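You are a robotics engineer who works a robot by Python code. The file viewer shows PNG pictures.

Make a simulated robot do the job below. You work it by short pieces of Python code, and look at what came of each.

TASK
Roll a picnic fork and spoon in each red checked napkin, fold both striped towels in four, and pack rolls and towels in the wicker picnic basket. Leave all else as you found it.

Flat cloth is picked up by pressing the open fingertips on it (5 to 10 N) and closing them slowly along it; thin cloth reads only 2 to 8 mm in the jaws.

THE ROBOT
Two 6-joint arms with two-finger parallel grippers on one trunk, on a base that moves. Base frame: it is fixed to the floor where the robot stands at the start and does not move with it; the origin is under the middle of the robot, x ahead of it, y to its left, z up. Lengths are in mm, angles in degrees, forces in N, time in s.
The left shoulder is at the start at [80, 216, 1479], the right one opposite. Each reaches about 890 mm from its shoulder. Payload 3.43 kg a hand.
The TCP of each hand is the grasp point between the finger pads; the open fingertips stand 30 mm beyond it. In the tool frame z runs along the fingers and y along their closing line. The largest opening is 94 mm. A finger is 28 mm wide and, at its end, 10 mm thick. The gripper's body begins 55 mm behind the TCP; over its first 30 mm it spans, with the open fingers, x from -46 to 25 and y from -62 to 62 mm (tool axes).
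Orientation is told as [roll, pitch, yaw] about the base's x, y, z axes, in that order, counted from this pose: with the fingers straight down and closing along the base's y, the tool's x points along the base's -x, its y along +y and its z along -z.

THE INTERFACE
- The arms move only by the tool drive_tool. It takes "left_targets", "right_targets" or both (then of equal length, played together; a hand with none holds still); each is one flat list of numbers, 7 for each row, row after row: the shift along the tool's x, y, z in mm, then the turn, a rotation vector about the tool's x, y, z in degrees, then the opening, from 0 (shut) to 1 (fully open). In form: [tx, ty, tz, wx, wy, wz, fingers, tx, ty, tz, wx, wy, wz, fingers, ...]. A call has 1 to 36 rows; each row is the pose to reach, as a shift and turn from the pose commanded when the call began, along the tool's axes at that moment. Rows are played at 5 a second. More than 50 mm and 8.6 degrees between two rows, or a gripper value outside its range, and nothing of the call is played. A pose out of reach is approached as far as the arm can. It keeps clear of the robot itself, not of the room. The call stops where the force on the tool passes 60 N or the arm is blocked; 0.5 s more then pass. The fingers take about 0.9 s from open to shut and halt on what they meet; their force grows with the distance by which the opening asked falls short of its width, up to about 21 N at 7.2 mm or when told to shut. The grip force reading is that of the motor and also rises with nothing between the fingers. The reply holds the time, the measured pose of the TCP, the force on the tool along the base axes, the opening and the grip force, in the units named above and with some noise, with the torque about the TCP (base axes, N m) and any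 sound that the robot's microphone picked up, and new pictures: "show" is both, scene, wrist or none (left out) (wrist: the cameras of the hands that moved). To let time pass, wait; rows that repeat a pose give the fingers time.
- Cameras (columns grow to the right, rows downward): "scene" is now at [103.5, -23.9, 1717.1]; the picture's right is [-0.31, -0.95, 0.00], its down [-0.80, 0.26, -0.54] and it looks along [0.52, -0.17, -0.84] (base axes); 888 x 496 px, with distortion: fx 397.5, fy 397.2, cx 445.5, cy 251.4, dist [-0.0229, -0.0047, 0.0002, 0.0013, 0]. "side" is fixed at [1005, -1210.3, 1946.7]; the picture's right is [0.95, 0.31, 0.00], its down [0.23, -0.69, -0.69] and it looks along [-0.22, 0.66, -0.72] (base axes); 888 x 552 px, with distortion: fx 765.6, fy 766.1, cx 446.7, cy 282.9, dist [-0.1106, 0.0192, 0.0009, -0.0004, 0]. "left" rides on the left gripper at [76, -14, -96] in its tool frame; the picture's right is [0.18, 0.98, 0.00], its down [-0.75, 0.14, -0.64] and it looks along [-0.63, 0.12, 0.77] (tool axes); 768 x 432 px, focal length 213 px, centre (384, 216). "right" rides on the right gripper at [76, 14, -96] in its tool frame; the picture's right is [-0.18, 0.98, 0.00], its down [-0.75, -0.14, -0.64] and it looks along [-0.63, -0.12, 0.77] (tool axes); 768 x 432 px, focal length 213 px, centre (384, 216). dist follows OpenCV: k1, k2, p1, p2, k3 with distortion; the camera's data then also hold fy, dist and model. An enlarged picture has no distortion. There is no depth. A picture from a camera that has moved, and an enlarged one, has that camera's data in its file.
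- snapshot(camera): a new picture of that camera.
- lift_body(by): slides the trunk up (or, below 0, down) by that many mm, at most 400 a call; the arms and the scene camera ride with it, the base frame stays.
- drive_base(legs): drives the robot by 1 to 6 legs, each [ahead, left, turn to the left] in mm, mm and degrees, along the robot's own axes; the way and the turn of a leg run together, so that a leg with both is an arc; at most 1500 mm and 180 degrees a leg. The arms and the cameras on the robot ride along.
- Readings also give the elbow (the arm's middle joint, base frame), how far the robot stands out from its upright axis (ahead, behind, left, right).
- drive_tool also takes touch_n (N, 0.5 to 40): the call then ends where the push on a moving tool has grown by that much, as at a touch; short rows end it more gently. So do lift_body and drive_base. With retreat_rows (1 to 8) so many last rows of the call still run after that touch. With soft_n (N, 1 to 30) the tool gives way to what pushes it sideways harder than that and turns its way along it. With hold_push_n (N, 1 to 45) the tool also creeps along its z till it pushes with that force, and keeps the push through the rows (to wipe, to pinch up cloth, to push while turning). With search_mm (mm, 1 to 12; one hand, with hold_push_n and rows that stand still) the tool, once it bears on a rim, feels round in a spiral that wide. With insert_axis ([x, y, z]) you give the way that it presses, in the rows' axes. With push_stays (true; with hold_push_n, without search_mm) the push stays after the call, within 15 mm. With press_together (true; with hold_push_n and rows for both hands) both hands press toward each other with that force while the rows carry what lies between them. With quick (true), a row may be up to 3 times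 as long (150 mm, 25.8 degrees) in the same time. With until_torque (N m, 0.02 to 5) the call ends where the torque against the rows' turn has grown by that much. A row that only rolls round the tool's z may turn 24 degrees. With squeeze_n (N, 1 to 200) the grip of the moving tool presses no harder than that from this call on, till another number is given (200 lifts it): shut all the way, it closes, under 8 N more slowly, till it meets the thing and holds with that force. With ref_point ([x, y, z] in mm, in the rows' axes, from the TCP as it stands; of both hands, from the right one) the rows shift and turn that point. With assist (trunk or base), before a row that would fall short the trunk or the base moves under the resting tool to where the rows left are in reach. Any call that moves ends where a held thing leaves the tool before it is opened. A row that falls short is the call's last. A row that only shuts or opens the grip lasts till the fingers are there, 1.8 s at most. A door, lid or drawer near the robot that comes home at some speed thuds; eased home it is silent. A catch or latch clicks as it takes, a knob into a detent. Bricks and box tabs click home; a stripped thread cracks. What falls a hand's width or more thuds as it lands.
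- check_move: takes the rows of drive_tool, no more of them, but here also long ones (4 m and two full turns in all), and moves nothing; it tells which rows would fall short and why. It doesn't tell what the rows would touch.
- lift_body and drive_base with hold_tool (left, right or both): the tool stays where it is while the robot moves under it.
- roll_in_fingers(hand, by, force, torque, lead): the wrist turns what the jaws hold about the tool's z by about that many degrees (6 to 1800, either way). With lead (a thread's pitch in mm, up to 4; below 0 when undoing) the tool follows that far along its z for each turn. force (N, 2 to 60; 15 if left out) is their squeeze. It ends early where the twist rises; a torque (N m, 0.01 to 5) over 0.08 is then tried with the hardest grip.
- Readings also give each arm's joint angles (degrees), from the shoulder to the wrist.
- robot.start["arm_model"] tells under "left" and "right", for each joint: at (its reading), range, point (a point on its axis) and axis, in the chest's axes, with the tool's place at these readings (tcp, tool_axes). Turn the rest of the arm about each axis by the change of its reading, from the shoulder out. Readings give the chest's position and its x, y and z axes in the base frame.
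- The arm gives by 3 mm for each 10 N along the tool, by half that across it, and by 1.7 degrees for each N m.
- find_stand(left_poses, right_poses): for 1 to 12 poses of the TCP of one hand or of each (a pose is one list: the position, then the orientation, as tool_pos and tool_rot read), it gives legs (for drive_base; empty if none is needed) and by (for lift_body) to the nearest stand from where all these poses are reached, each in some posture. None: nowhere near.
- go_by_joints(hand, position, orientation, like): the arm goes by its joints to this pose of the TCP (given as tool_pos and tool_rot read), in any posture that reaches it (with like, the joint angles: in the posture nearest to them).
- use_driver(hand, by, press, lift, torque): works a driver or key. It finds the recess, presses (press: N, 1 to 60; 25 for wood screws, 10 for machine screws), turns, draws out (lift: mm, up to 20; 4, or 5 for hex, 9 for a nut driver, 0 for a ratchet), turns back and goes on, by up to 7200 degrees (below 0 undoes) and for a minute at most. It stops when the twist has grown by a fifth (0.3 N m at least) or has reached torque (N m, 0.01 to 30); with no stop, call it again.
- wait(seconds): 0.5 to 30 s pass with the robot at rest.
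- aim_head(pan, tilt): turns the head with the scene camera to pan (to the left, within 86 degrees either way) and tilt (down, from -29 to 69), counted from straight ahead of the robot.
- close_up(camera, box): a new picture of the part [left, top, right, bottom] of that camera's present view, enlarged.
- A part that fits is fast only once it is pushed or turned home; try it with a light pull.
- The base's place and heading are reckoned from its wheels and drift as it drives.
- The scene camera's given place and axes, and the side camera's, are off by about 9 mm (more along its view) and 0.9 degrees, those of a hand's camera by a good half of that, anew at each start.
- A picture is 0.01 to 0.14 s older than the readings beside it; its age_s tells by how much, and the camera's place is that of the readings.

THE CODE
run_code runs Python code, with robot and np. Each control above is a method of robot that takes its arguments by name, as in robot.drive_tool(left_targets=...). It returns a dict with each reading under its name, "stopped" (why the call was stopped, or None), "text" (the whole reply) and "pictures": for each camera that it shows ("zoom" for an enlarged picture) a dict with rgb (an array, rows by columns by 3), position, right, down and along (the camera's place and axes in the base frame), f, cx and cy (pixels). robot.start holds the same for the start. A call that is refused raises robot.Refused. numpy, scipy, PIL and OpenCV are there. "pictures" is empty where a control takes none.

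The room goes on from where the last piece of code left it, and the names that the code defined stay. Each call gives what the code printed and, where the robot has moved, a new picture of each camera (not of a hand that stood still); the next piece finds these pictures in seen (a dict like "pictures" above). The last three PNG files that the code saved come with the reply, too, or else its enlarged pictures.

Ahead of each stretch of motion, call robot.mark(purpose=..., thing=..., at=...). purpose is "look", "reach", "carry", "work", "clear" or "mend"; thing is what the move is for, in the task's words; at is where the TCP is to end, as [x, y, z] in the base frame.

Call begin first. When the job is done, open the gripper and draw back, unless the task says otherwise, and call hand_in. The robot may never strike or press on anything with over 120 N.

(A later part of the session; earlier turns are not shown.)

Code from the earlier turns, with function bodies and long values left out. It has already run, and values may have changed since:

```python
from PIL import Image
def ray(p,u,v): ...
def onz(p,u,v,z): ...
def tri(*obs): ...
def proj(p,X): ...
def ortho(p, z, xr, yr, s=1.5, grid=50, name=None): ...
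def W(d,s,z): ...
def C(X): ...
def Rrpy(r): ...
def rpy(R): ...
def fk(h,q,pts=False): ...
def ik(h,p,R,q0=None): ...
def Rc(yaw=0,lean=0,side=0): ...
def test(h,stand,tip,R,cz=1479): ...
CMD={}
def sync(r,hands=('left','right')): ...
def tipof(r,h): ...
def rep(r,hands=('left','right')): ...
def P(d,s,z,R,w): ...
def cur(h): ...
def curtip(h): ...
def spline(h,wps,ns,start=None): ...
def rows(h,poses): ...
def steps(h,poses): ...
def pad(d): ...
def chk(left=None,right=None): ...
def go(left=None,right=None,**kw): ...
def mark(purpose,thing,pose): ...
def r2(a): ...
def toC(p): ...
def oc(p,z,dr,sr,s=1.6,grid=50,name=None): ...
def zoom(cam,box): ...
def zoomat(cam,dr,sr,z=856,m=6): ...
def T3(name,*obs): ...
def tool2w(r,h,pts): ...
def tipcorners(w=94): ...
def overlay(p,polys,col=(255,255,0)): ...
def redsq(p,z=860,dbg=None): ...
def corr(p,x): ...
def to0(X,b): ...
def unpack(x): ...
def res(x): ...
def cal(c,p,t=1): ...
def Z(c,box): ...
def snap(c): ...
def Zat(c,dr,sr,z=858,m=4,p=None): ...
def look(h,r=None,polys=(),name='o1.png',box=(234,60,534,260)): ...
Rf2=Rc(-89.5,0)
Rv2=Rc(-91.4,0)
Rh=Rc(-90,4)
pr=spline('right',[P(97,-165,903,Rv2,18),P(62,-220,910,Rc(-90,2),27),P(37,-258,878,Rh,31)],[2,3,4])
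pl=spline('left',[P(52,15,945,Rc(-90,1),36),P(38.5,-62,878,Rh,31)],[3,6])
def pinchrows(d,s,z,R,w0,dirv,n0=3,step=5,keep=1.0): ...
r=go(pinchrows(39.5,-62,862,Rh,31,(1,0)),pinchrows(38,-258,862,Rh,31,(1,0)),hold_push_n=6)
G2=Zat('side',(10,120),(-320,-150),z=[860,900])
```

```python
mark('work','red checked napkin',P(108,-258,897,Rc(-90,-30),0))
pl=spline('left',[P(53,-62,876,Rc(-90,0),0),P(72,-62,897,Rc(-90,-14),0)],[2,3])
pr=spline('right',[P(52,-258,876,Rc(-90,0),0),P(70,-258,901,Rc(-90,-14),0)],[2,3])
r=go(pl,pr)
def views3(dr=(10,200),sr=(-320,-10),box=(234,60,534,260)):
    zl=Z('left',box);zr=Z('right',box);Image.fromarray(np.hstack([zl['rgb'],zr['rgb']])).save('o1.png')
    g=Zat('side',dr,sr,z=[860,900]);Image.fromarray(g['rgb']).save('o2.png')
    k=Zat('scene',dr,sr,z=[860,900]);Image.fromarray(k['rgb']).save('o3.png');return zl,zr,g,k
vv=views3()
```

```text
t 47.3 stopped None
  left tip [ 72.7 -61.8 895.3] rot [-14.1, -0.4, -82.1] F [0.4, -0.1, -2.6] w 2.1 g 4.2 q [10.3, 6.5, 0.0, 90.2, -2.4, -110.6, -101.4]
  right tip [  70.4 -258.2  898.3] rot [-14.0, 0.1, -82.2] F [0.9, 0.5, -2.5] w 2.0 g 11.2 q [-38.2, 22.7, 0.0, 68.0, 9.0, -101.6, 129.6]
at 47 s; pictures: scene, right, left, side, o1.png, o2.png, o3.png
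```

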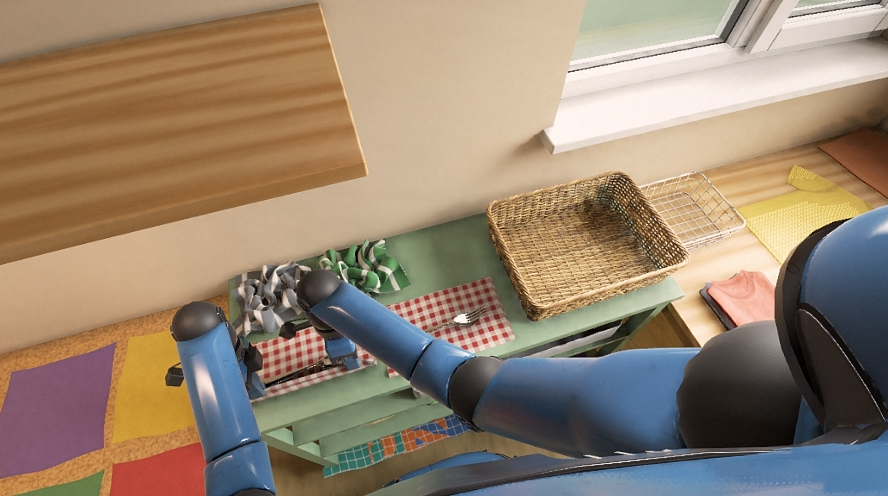

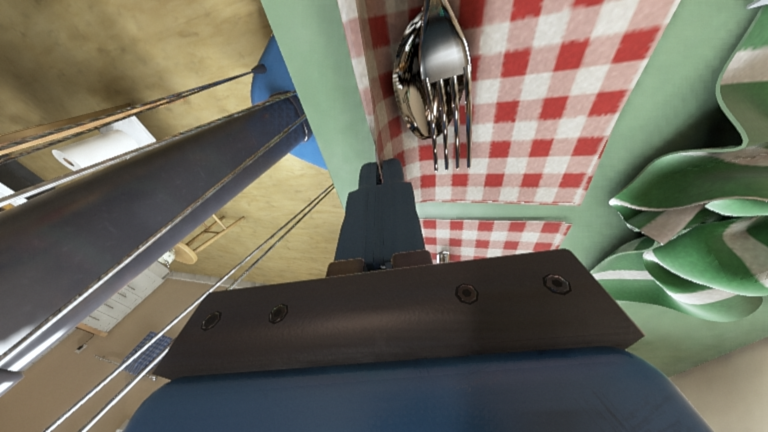

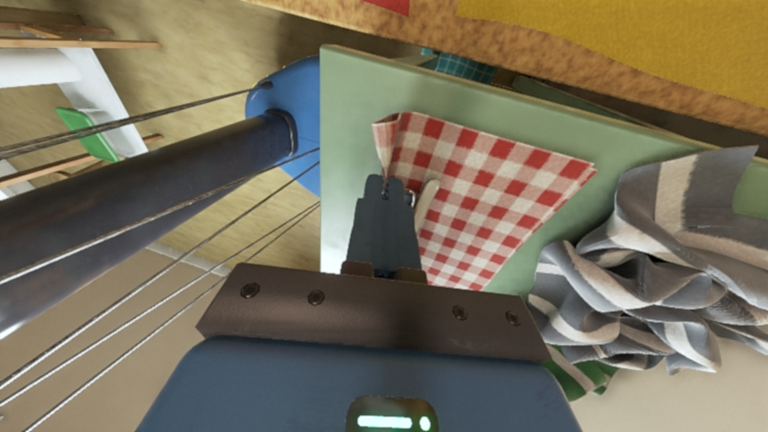

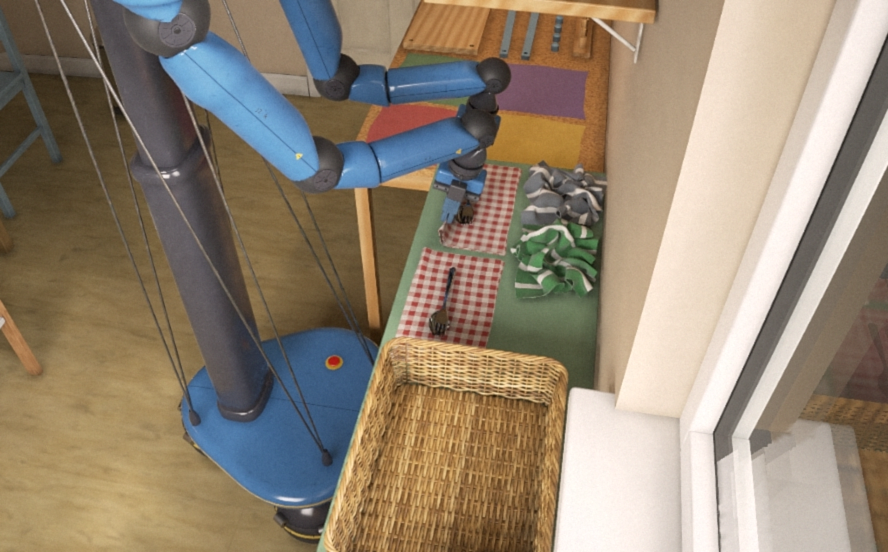

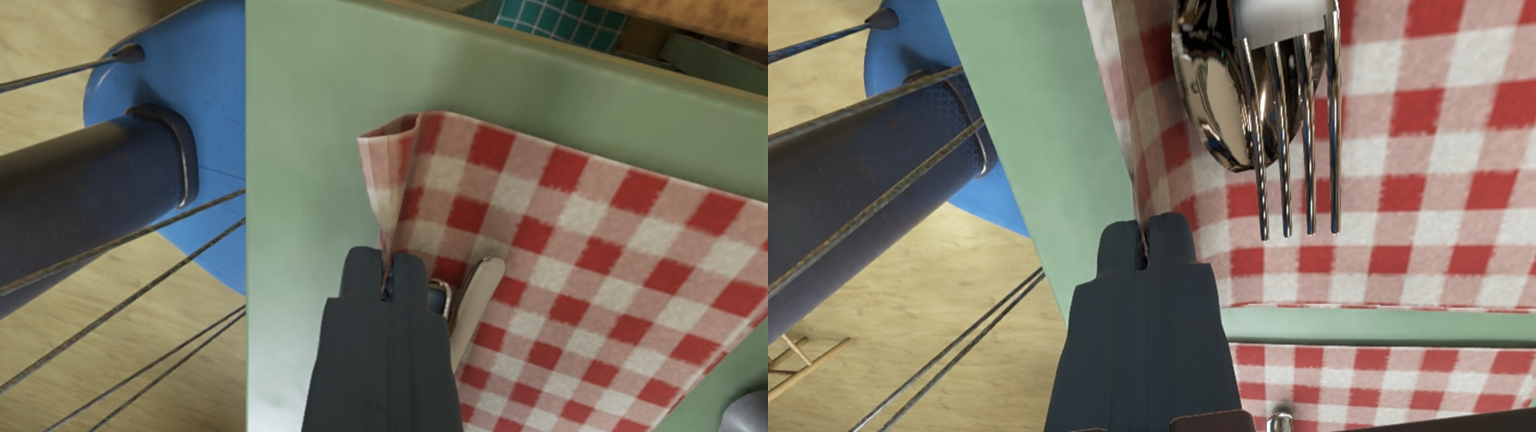

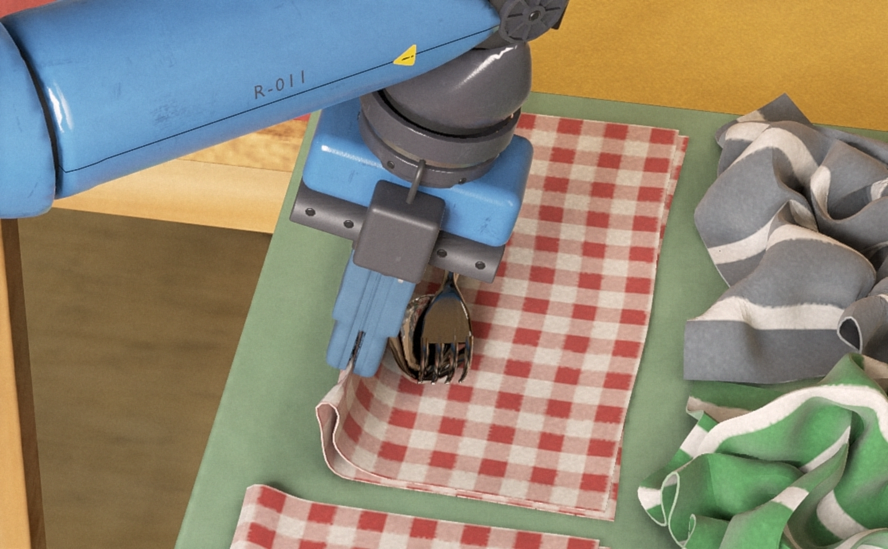

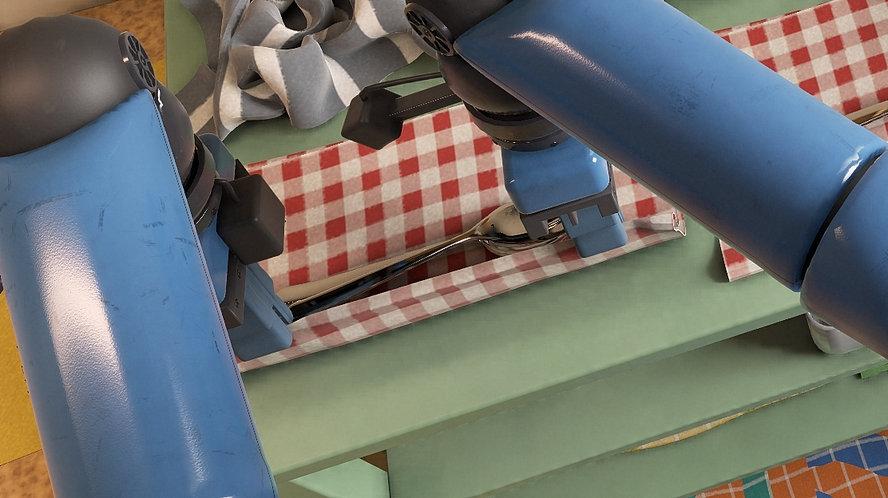

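```python
sync(r);CMD['left'][2]=CMD['right'][2]=0
pl=spline('left',[P(100,-62,897,Rc(-90,-23),0),P(126,-62,881,Rc(-90,-28),0)],[3,3])
pr=spline('right',[P(92,-258,903,Rc(-90,-23),0),P(113,-258,896,Rc(-90,-28),0)],[3,3])
c=chk(pl,pr)
```

```text
{'left': (6, (np.float64(12.4), np.float64(3.0))), 'right': (6, (np.float64(9.1), np.float64(3.0)))} every row is in reach
at 47 s; pictures: scene, side
```

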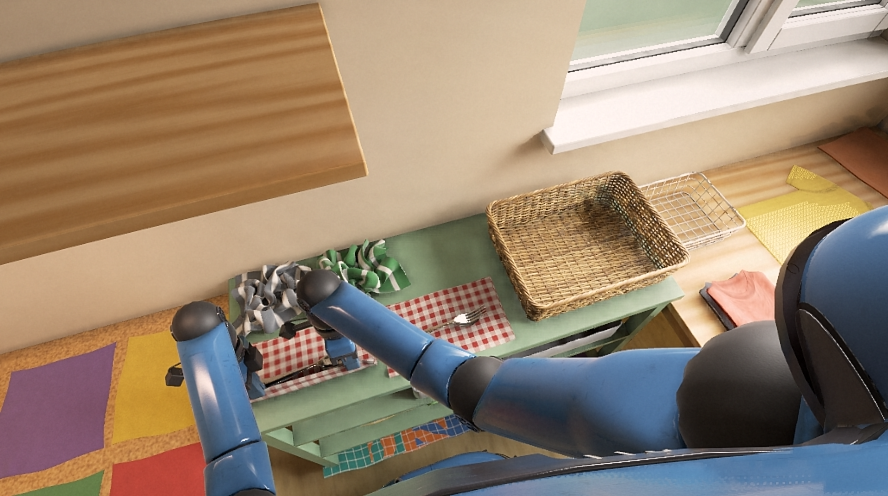

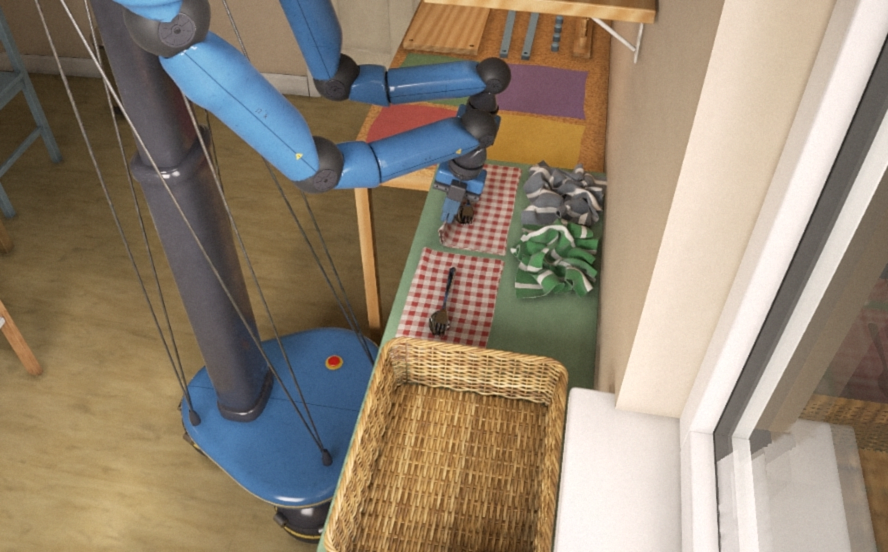

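```python
r=go(pl,pr);vv=views3()
```

```text
t 49.2 stopped None
  left tip [126.7 -62.2 880.7] rot [-27.9, 0.3, -82.4] F [2.1, -1.5, -1.0] w 2.1 g 4.0 q [7.7, 26.1, 0.0, 55.7, -4.4, -109.4, -98.8]
  right tip [ 112.5 -258.2  896. ] rot [-28.2, -0.1, -82.2] F [0.1, 2.4, -2.4] w 2.0 g 12.1 q [-32.2, 48.7, 0.0, 17.0, 14.7, -90.0, 119.5]
at 49 s; pictures: scene, right, left, side, o1.png, o2.png, o3.png
```

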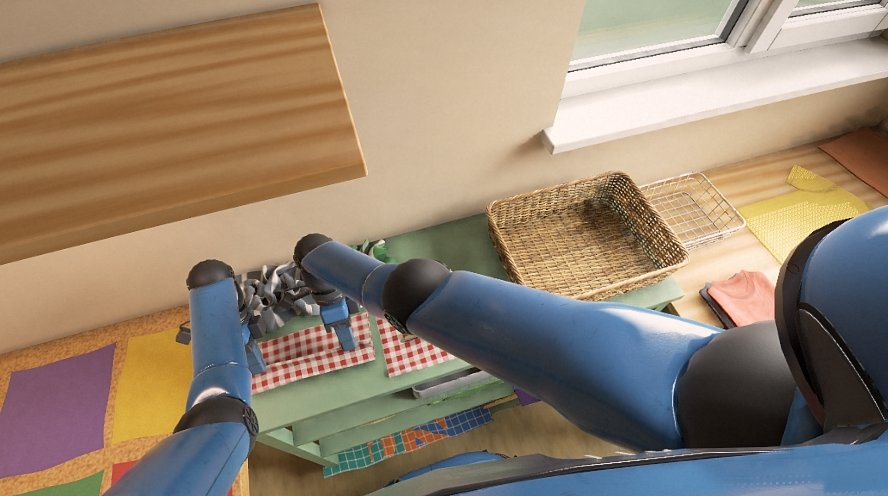

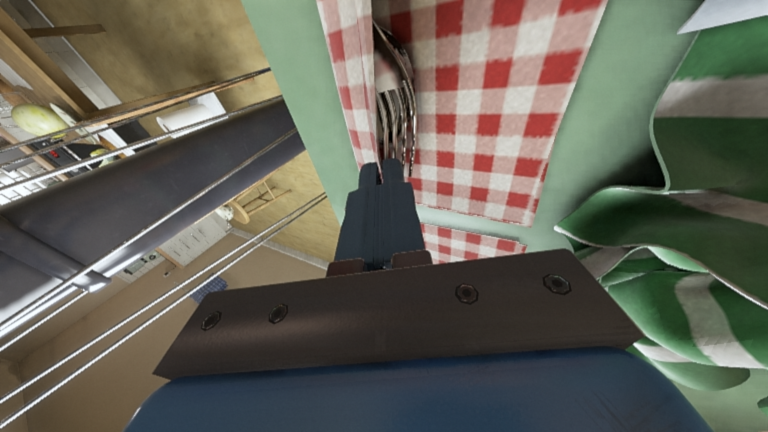

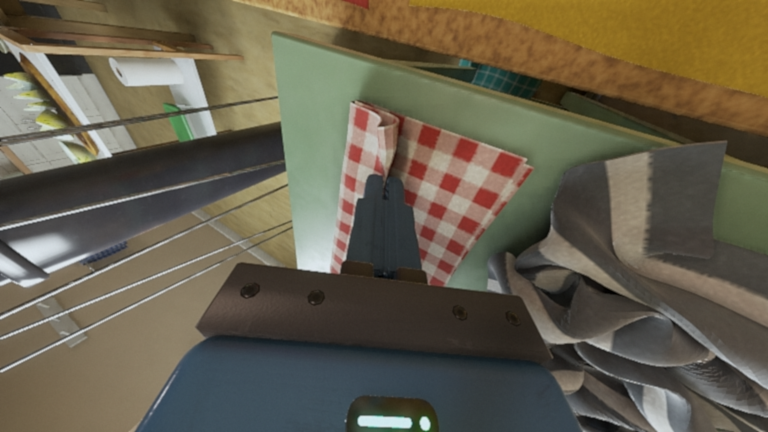

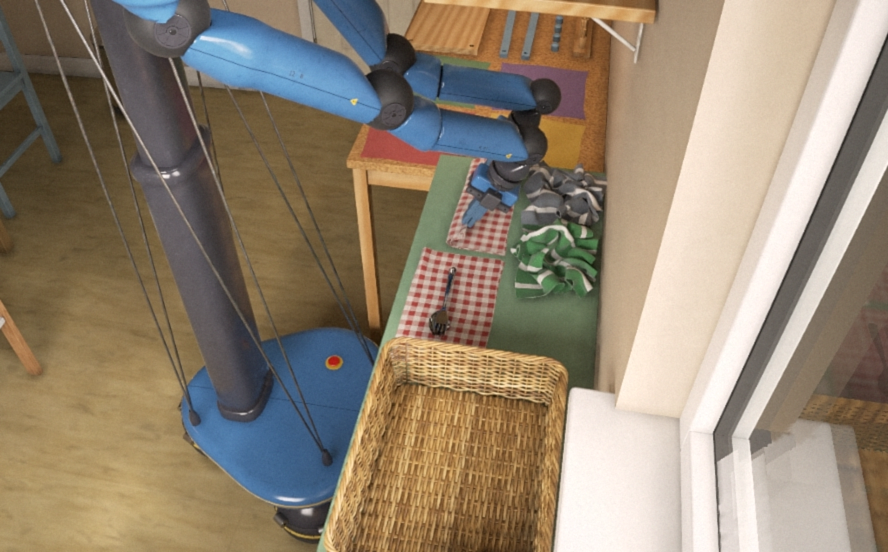

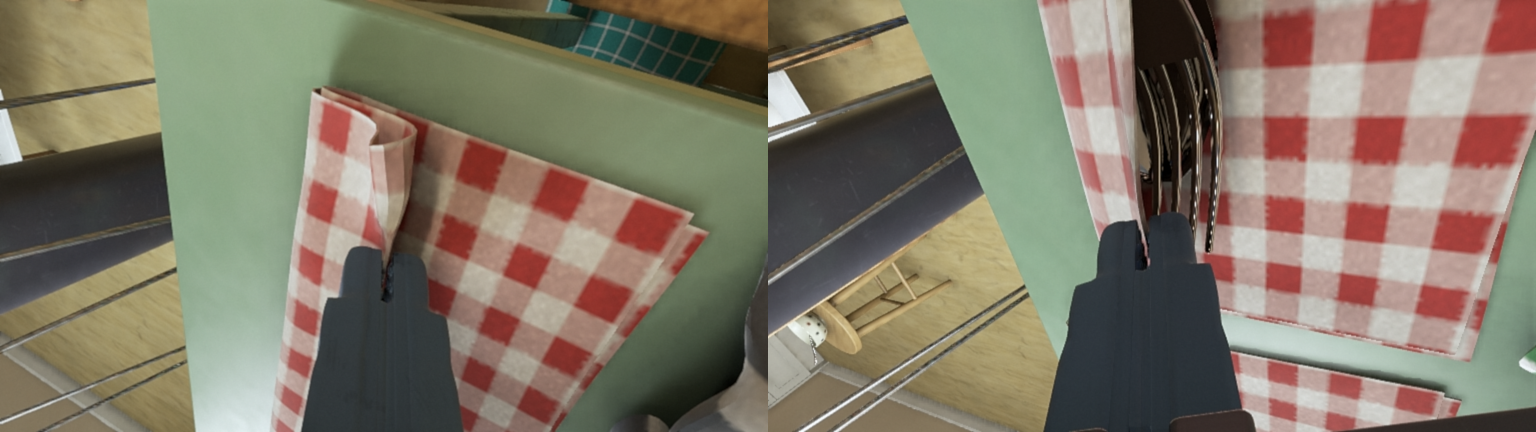

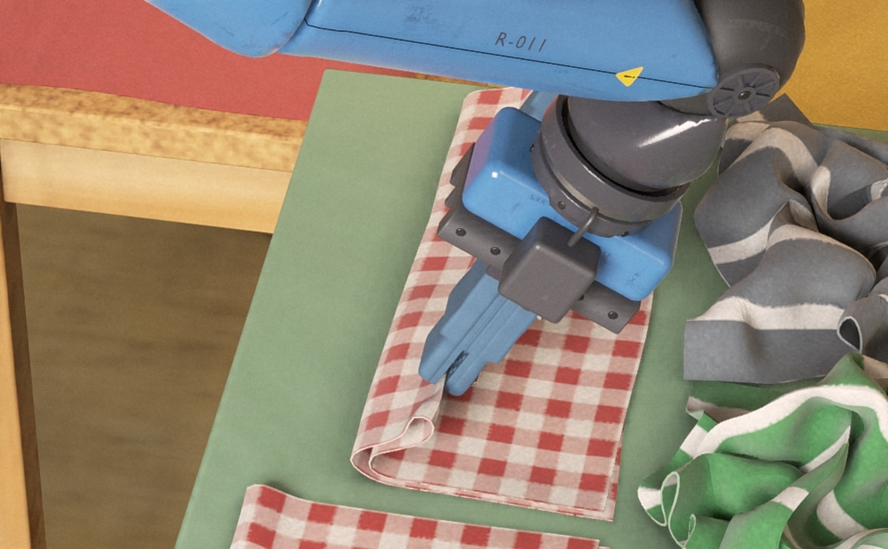

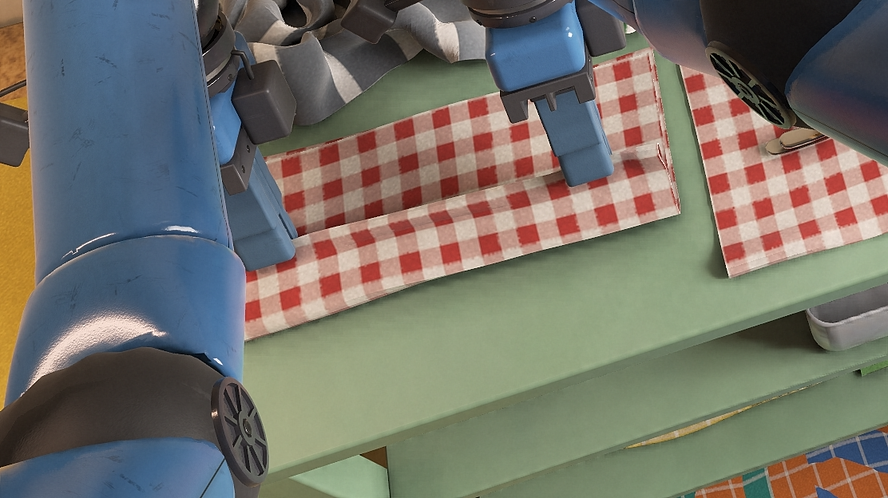

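```python
def ons(p,u,v,s):
    o,d=ray(toC(p),u,v);return o+d*(s-o[1])/d[1]
def ond(p,u,v,dd):
    o,d=ray(toC(p),u,v);return o+d*(dd-o[0])/d[0]
g=vv[2]
for q in [(352,462),(370,462),(385,445),(433,425),(420,415),(615,518),(400,485)]: print(q,ons(g,*q,-307.5))
zr=vv[1]
print('far tine tip',tri((zr,1210-768,251),(vv[2],476,381)), C(tri((zr,1210-768,251),(vv[2],476,381))[0]))
oc(vv[3],868,(20,220),(-330,0),3,25,name='o1.png');
```

```text
(352, 462) [  77.9 -307.5  872.7]
(370, 462) [  86.3 -307.5  874.2]
(385, 445) [  93.2 -307.5  886. ]
(433, 425) [ 115.3 -307.5  902.1]
(420, 415) [ 109.2 -307.5  907.2]
(615, 518) [ 201.1 -307.5  858.3]
(400, 485) [ 100.5 -307.5  862. ]
far tine tip (array([696.2, -68.3, 887.9]), [0.2, 0.2]) [ 127.6 -258.5  887.9]
at 49 s; pictures: o1.png
```

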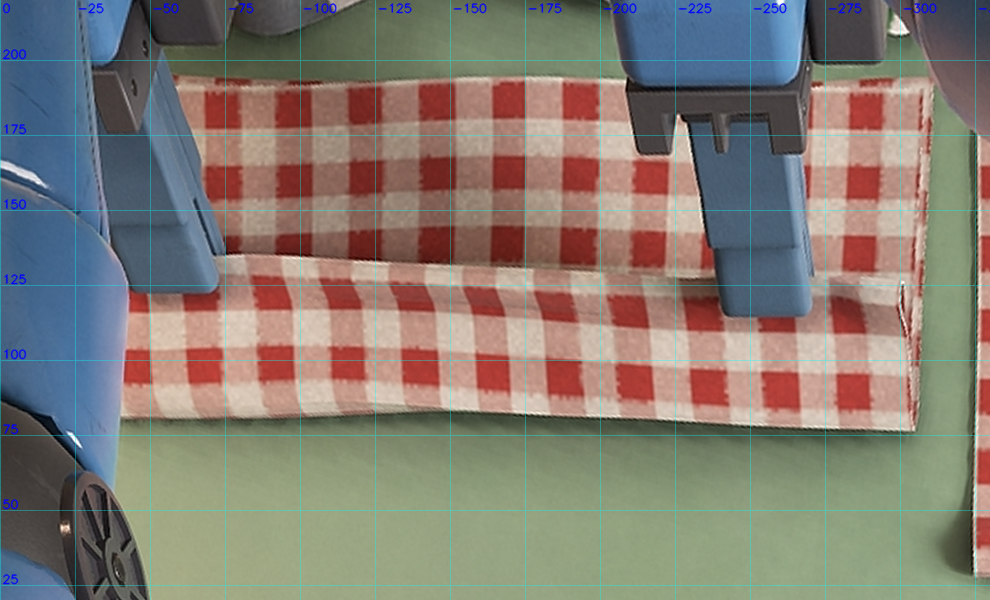

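```python
Rl=Rc(-90,-28);Rv=Rc(-90,0)
mark('reach','red checked napkin',P(180,-256,861,Rv,24))
pl=spline('left',[P(122,-62,884,Rl,14),P(131,-62,904,Rc(-90,-24),22),P(165,-62,908,Rc(-90,-7),24),P(178,-62,882,Rv,24)],[2,2,3,3])
pr=spline('right',[P(109,-258,899,Rl,14),P(117,-258,919,Rc(-90,-24),22),P(163,-256,915,Rc(-90,-7),24),P(179,-254,882,Rv,24)],[2,2,3,3])
c=chk(pl,pr)
if 'every row' in c['text']:
    r=go(pl,pr);vv=views3(dr=(50,240))
    oc(vv[0],861,(60,260),(-130,20),5,10,name='a.png');oc(vv[1],861,(60,260),(-330,-180),5,10,name='b.png')
    Image.fromarray(np.hstack([np.array(Image.open('a.png')),np.array(Image.open('b.png'))])).save('o1.png')
    Image.fromarray(vv[2]['rgb']).save('o2.png');Image.fromarray(vv[3]['rgb']).save('o3.png')
```

```text
{'left': (10, (np.float64(12.8), np.float64(5.7))), 'right': (10, (np.float64(16.2), np.float64(5.7)))} every row is in reach
t 51.8 stopped None
  left tip [179.1 -61.9 881.3] rot [-0.2, 0.2, -82.4] F [0.3, -0.8, -1.0] w 25.1 g 0.2 q [8.8, 14.5, 0.0, 78.4, -0.2, -93.0, -99.5]
  right tip [ 179.6 -253.9  881.3] rot [-0.4, -0.2, -82.3] F [-0.7, 0.8, 0.3] w 25.0 g 0.1 q [-35.1, 32.9, 0.0, 49.6, 0.1, -82.9, 125.6]
at 52 s; pictures: scene, right, left, side, o1.png, o2.png, o3.png
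```

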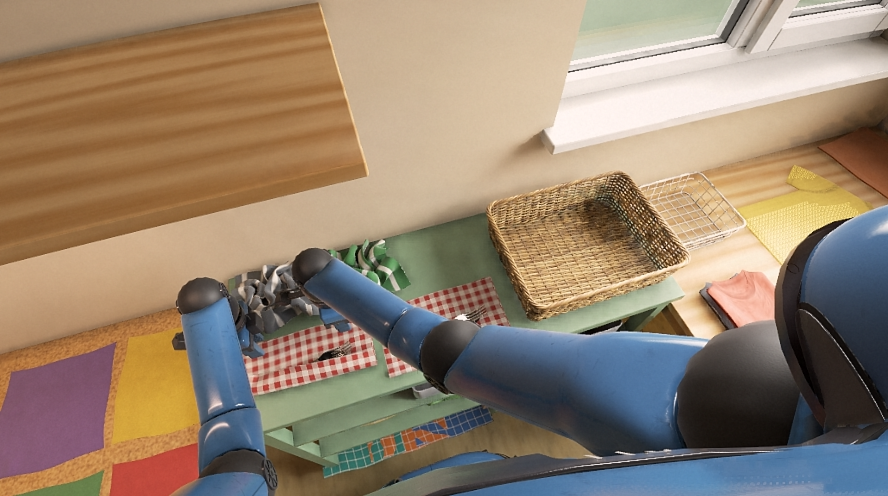

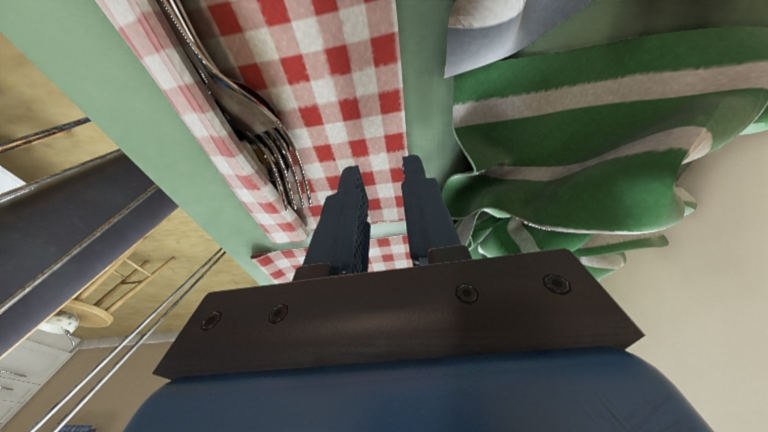

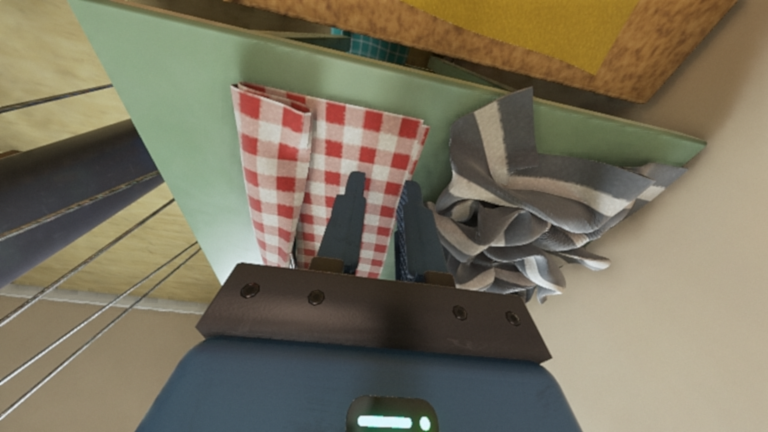

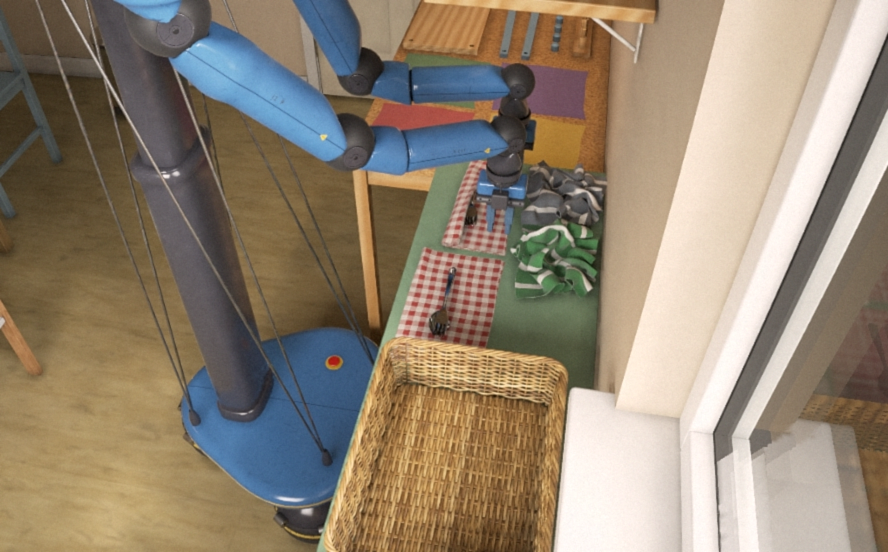

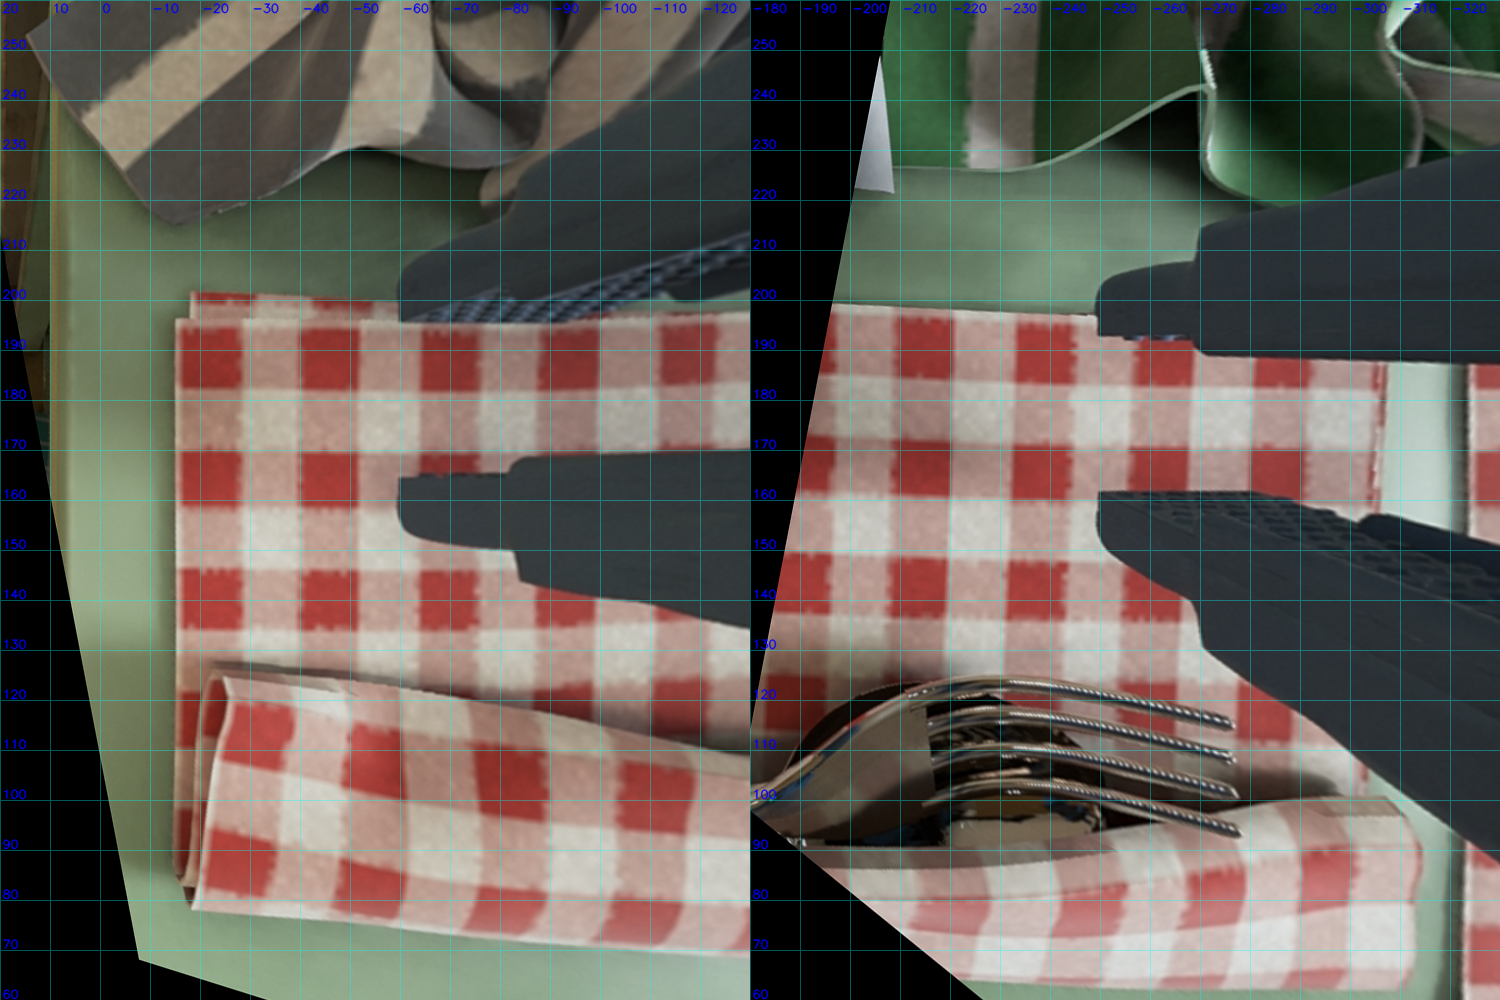

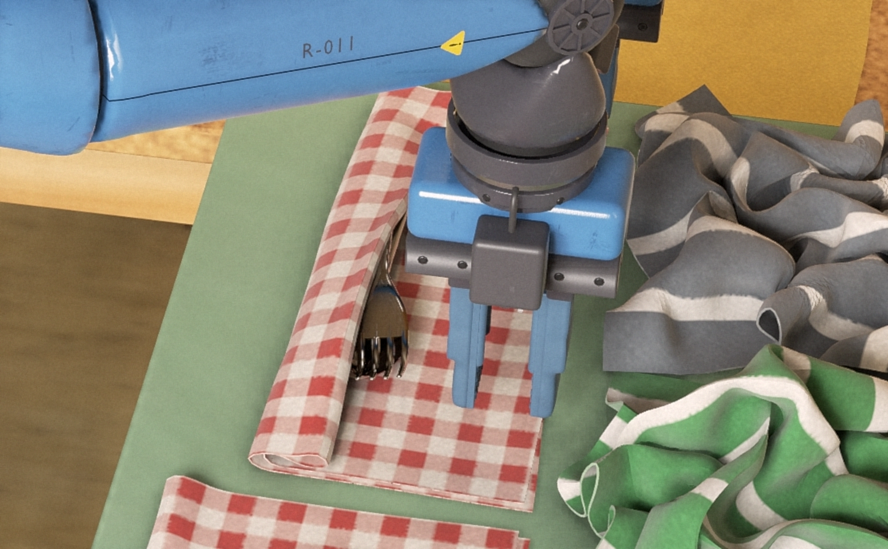

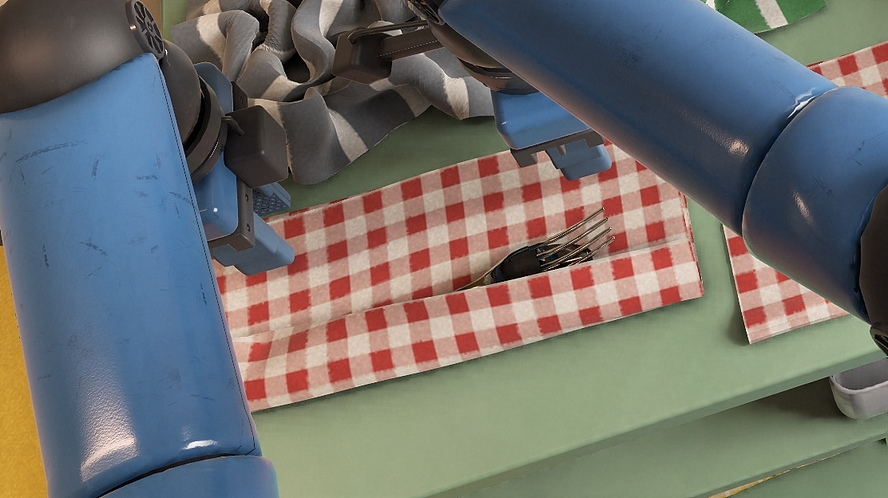

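```python
Rv1=Rc(-90,0.3)
r=go(spline('left',[P(177.5,-62,862.5,Rv1,24)],[3]),spline('right',[P(178,-254,862.5,Rv1,24)],[3]))
r=go(pinchrows(177.5,-62,862.5,Rv1,24,(-1,0),n0=4,step=4),pinchrows(178,-254,862.5,Rv1,24,(-1,0),n0=4,step=4),hold_push_n=7)
vv=views3(dr=(110,220),sr=(-320,-190),box=(284,90,484,240))
```

```text
t 53.4 stopped None
  left tip [178.5 -62.5 861.8] rot [0.4, 0.1, -82.4] F [0.1, -0.5, 0.4] w 23.1 g 0.1 q [8.9, 14.3, 0.0, 75.1, 0.0, -89.1, -99.6]
  right tip [ 177.7 -254.6  862.2] rot [0.1, -0.2, -82.3] F [-0.2, 1.6, -0.5] w 21.8 g 0.1 q [-35.3, 33.4, 0.0, 45.1, -0.3, -78.6, 125.9]
t 56.1 stopped None
  left tip [171.  -62.5 861.4] rot [0.6, 0.3, -82.4] F [2.5, -1.1, 6.7] w 2.3 g 4.1 q [9.0, 13.0, 0.0, 76.7, -0.2, -89.1, -99.7]
  right tip [ 171.4 -253.6  861.8] rot [0.6, 0.0, -82.5] F [3.7, 1.1, 7.6] w 2.0 g 21.2 q [-35.8, 32.0, 0.0, 47.4, -0.4, -78.9, 126.6]
at 56 s; pictures: scene, right, left, side, o1.png, o2.png, o3.png
```

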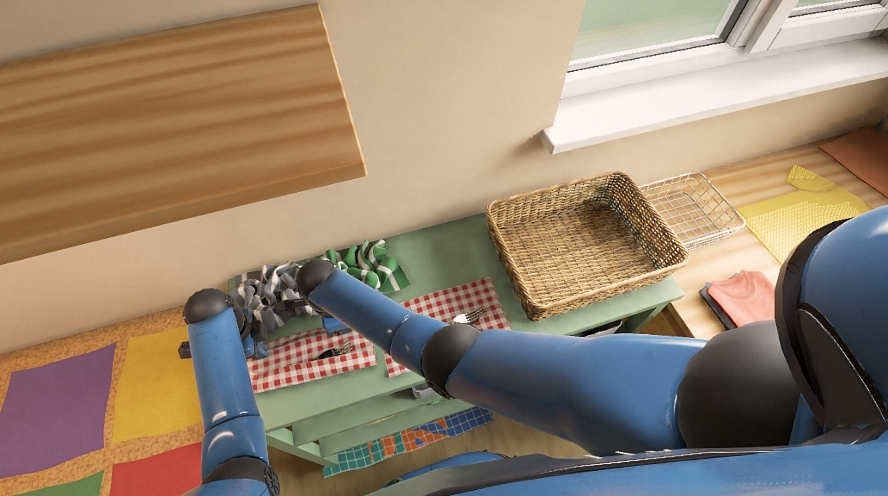

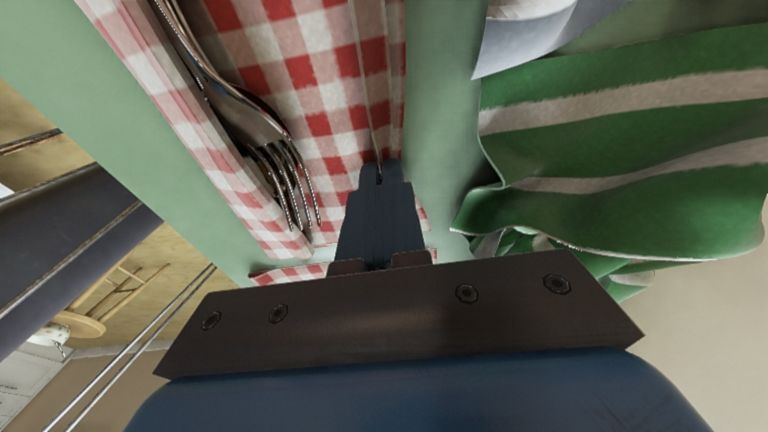

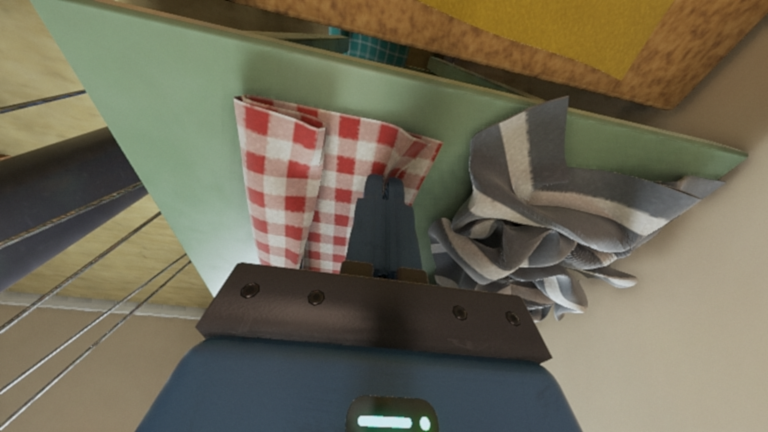

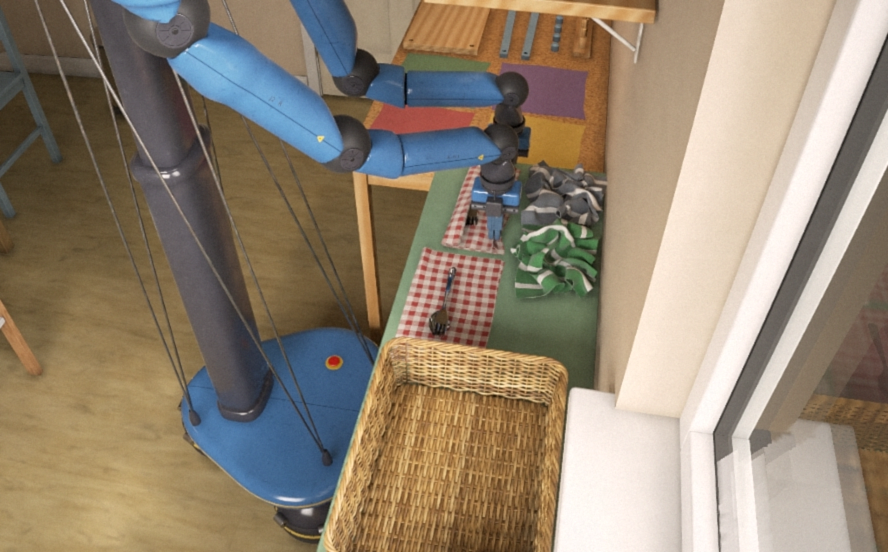

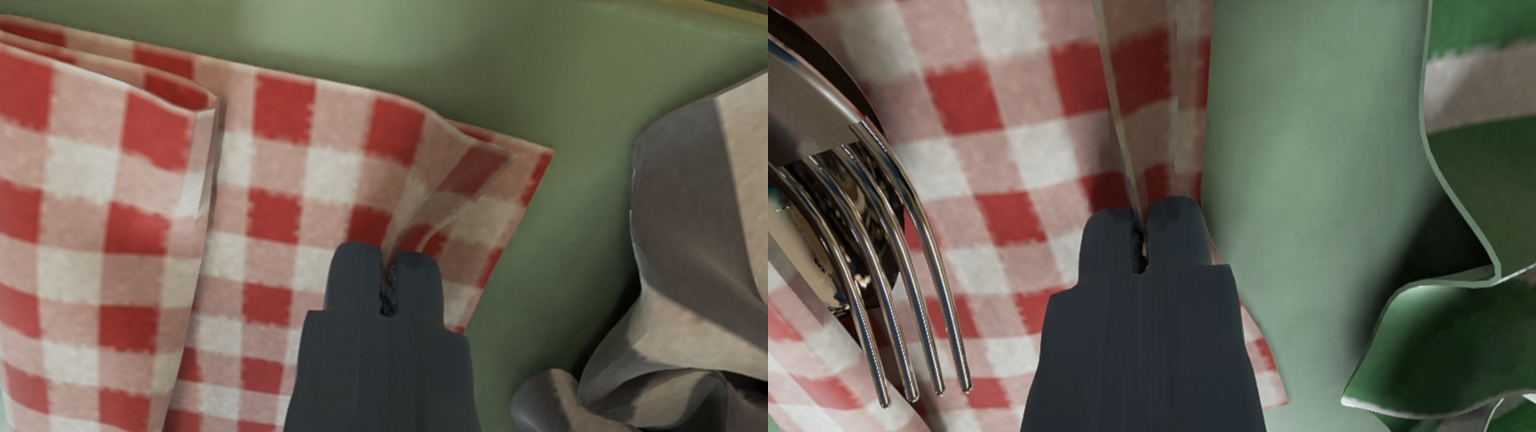

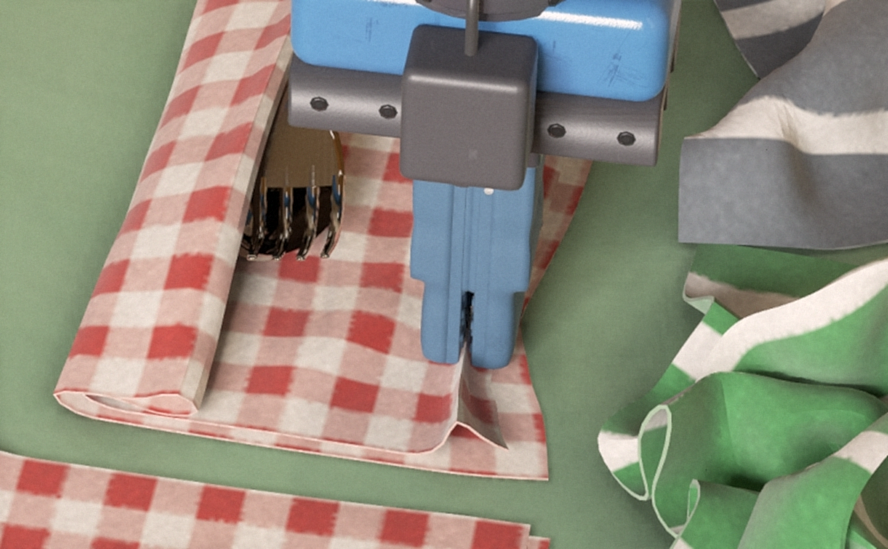

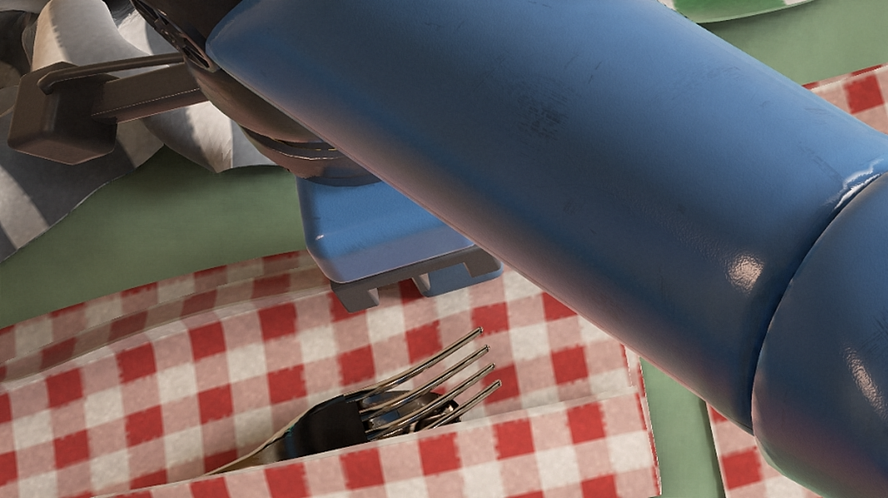

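```python
mark('work','red checked napkin',P(75,-254,896,Rc(-90,45),0))
pl=spline('left',[P(168,-62,876,Rc(-90,5),0),P(152,-62,897,Rc(-90,16),0)],[2,2])
pr=spline('right',[P(168,-254,877,Rc(-90,5),0),P(150,-254,899,Rc(-90,16),0)],[2,2])
r=go(pl,pr);sync(r)
vv=views3(dr=(70,220),sr=(-320,-100),box=(259,70,509,250))
```

```text
t 57.7 stopped None
  left tip [150.5 -61.9 892.8] rot [15.9, -0.4, -82.4] F [0.1, -2.1, -1.1] w 2.2 g 4.2 q [11.7, -0.4, 0.0, 97.6, 3.8, -81.7, -102.4]
  right tip [ 147.5 -254.9  894.3] rot [15.5, -0.1, -82.0] F [-1.1, 0.6, -1.0] w 2.0 g 20.5 q [-41.9, 17.3, 0.0, 75.3, -10.5, -81.2, 132.8]
at 58 s; pictures: scene, right, left, side, o1.png, o2.png, o3.png
```

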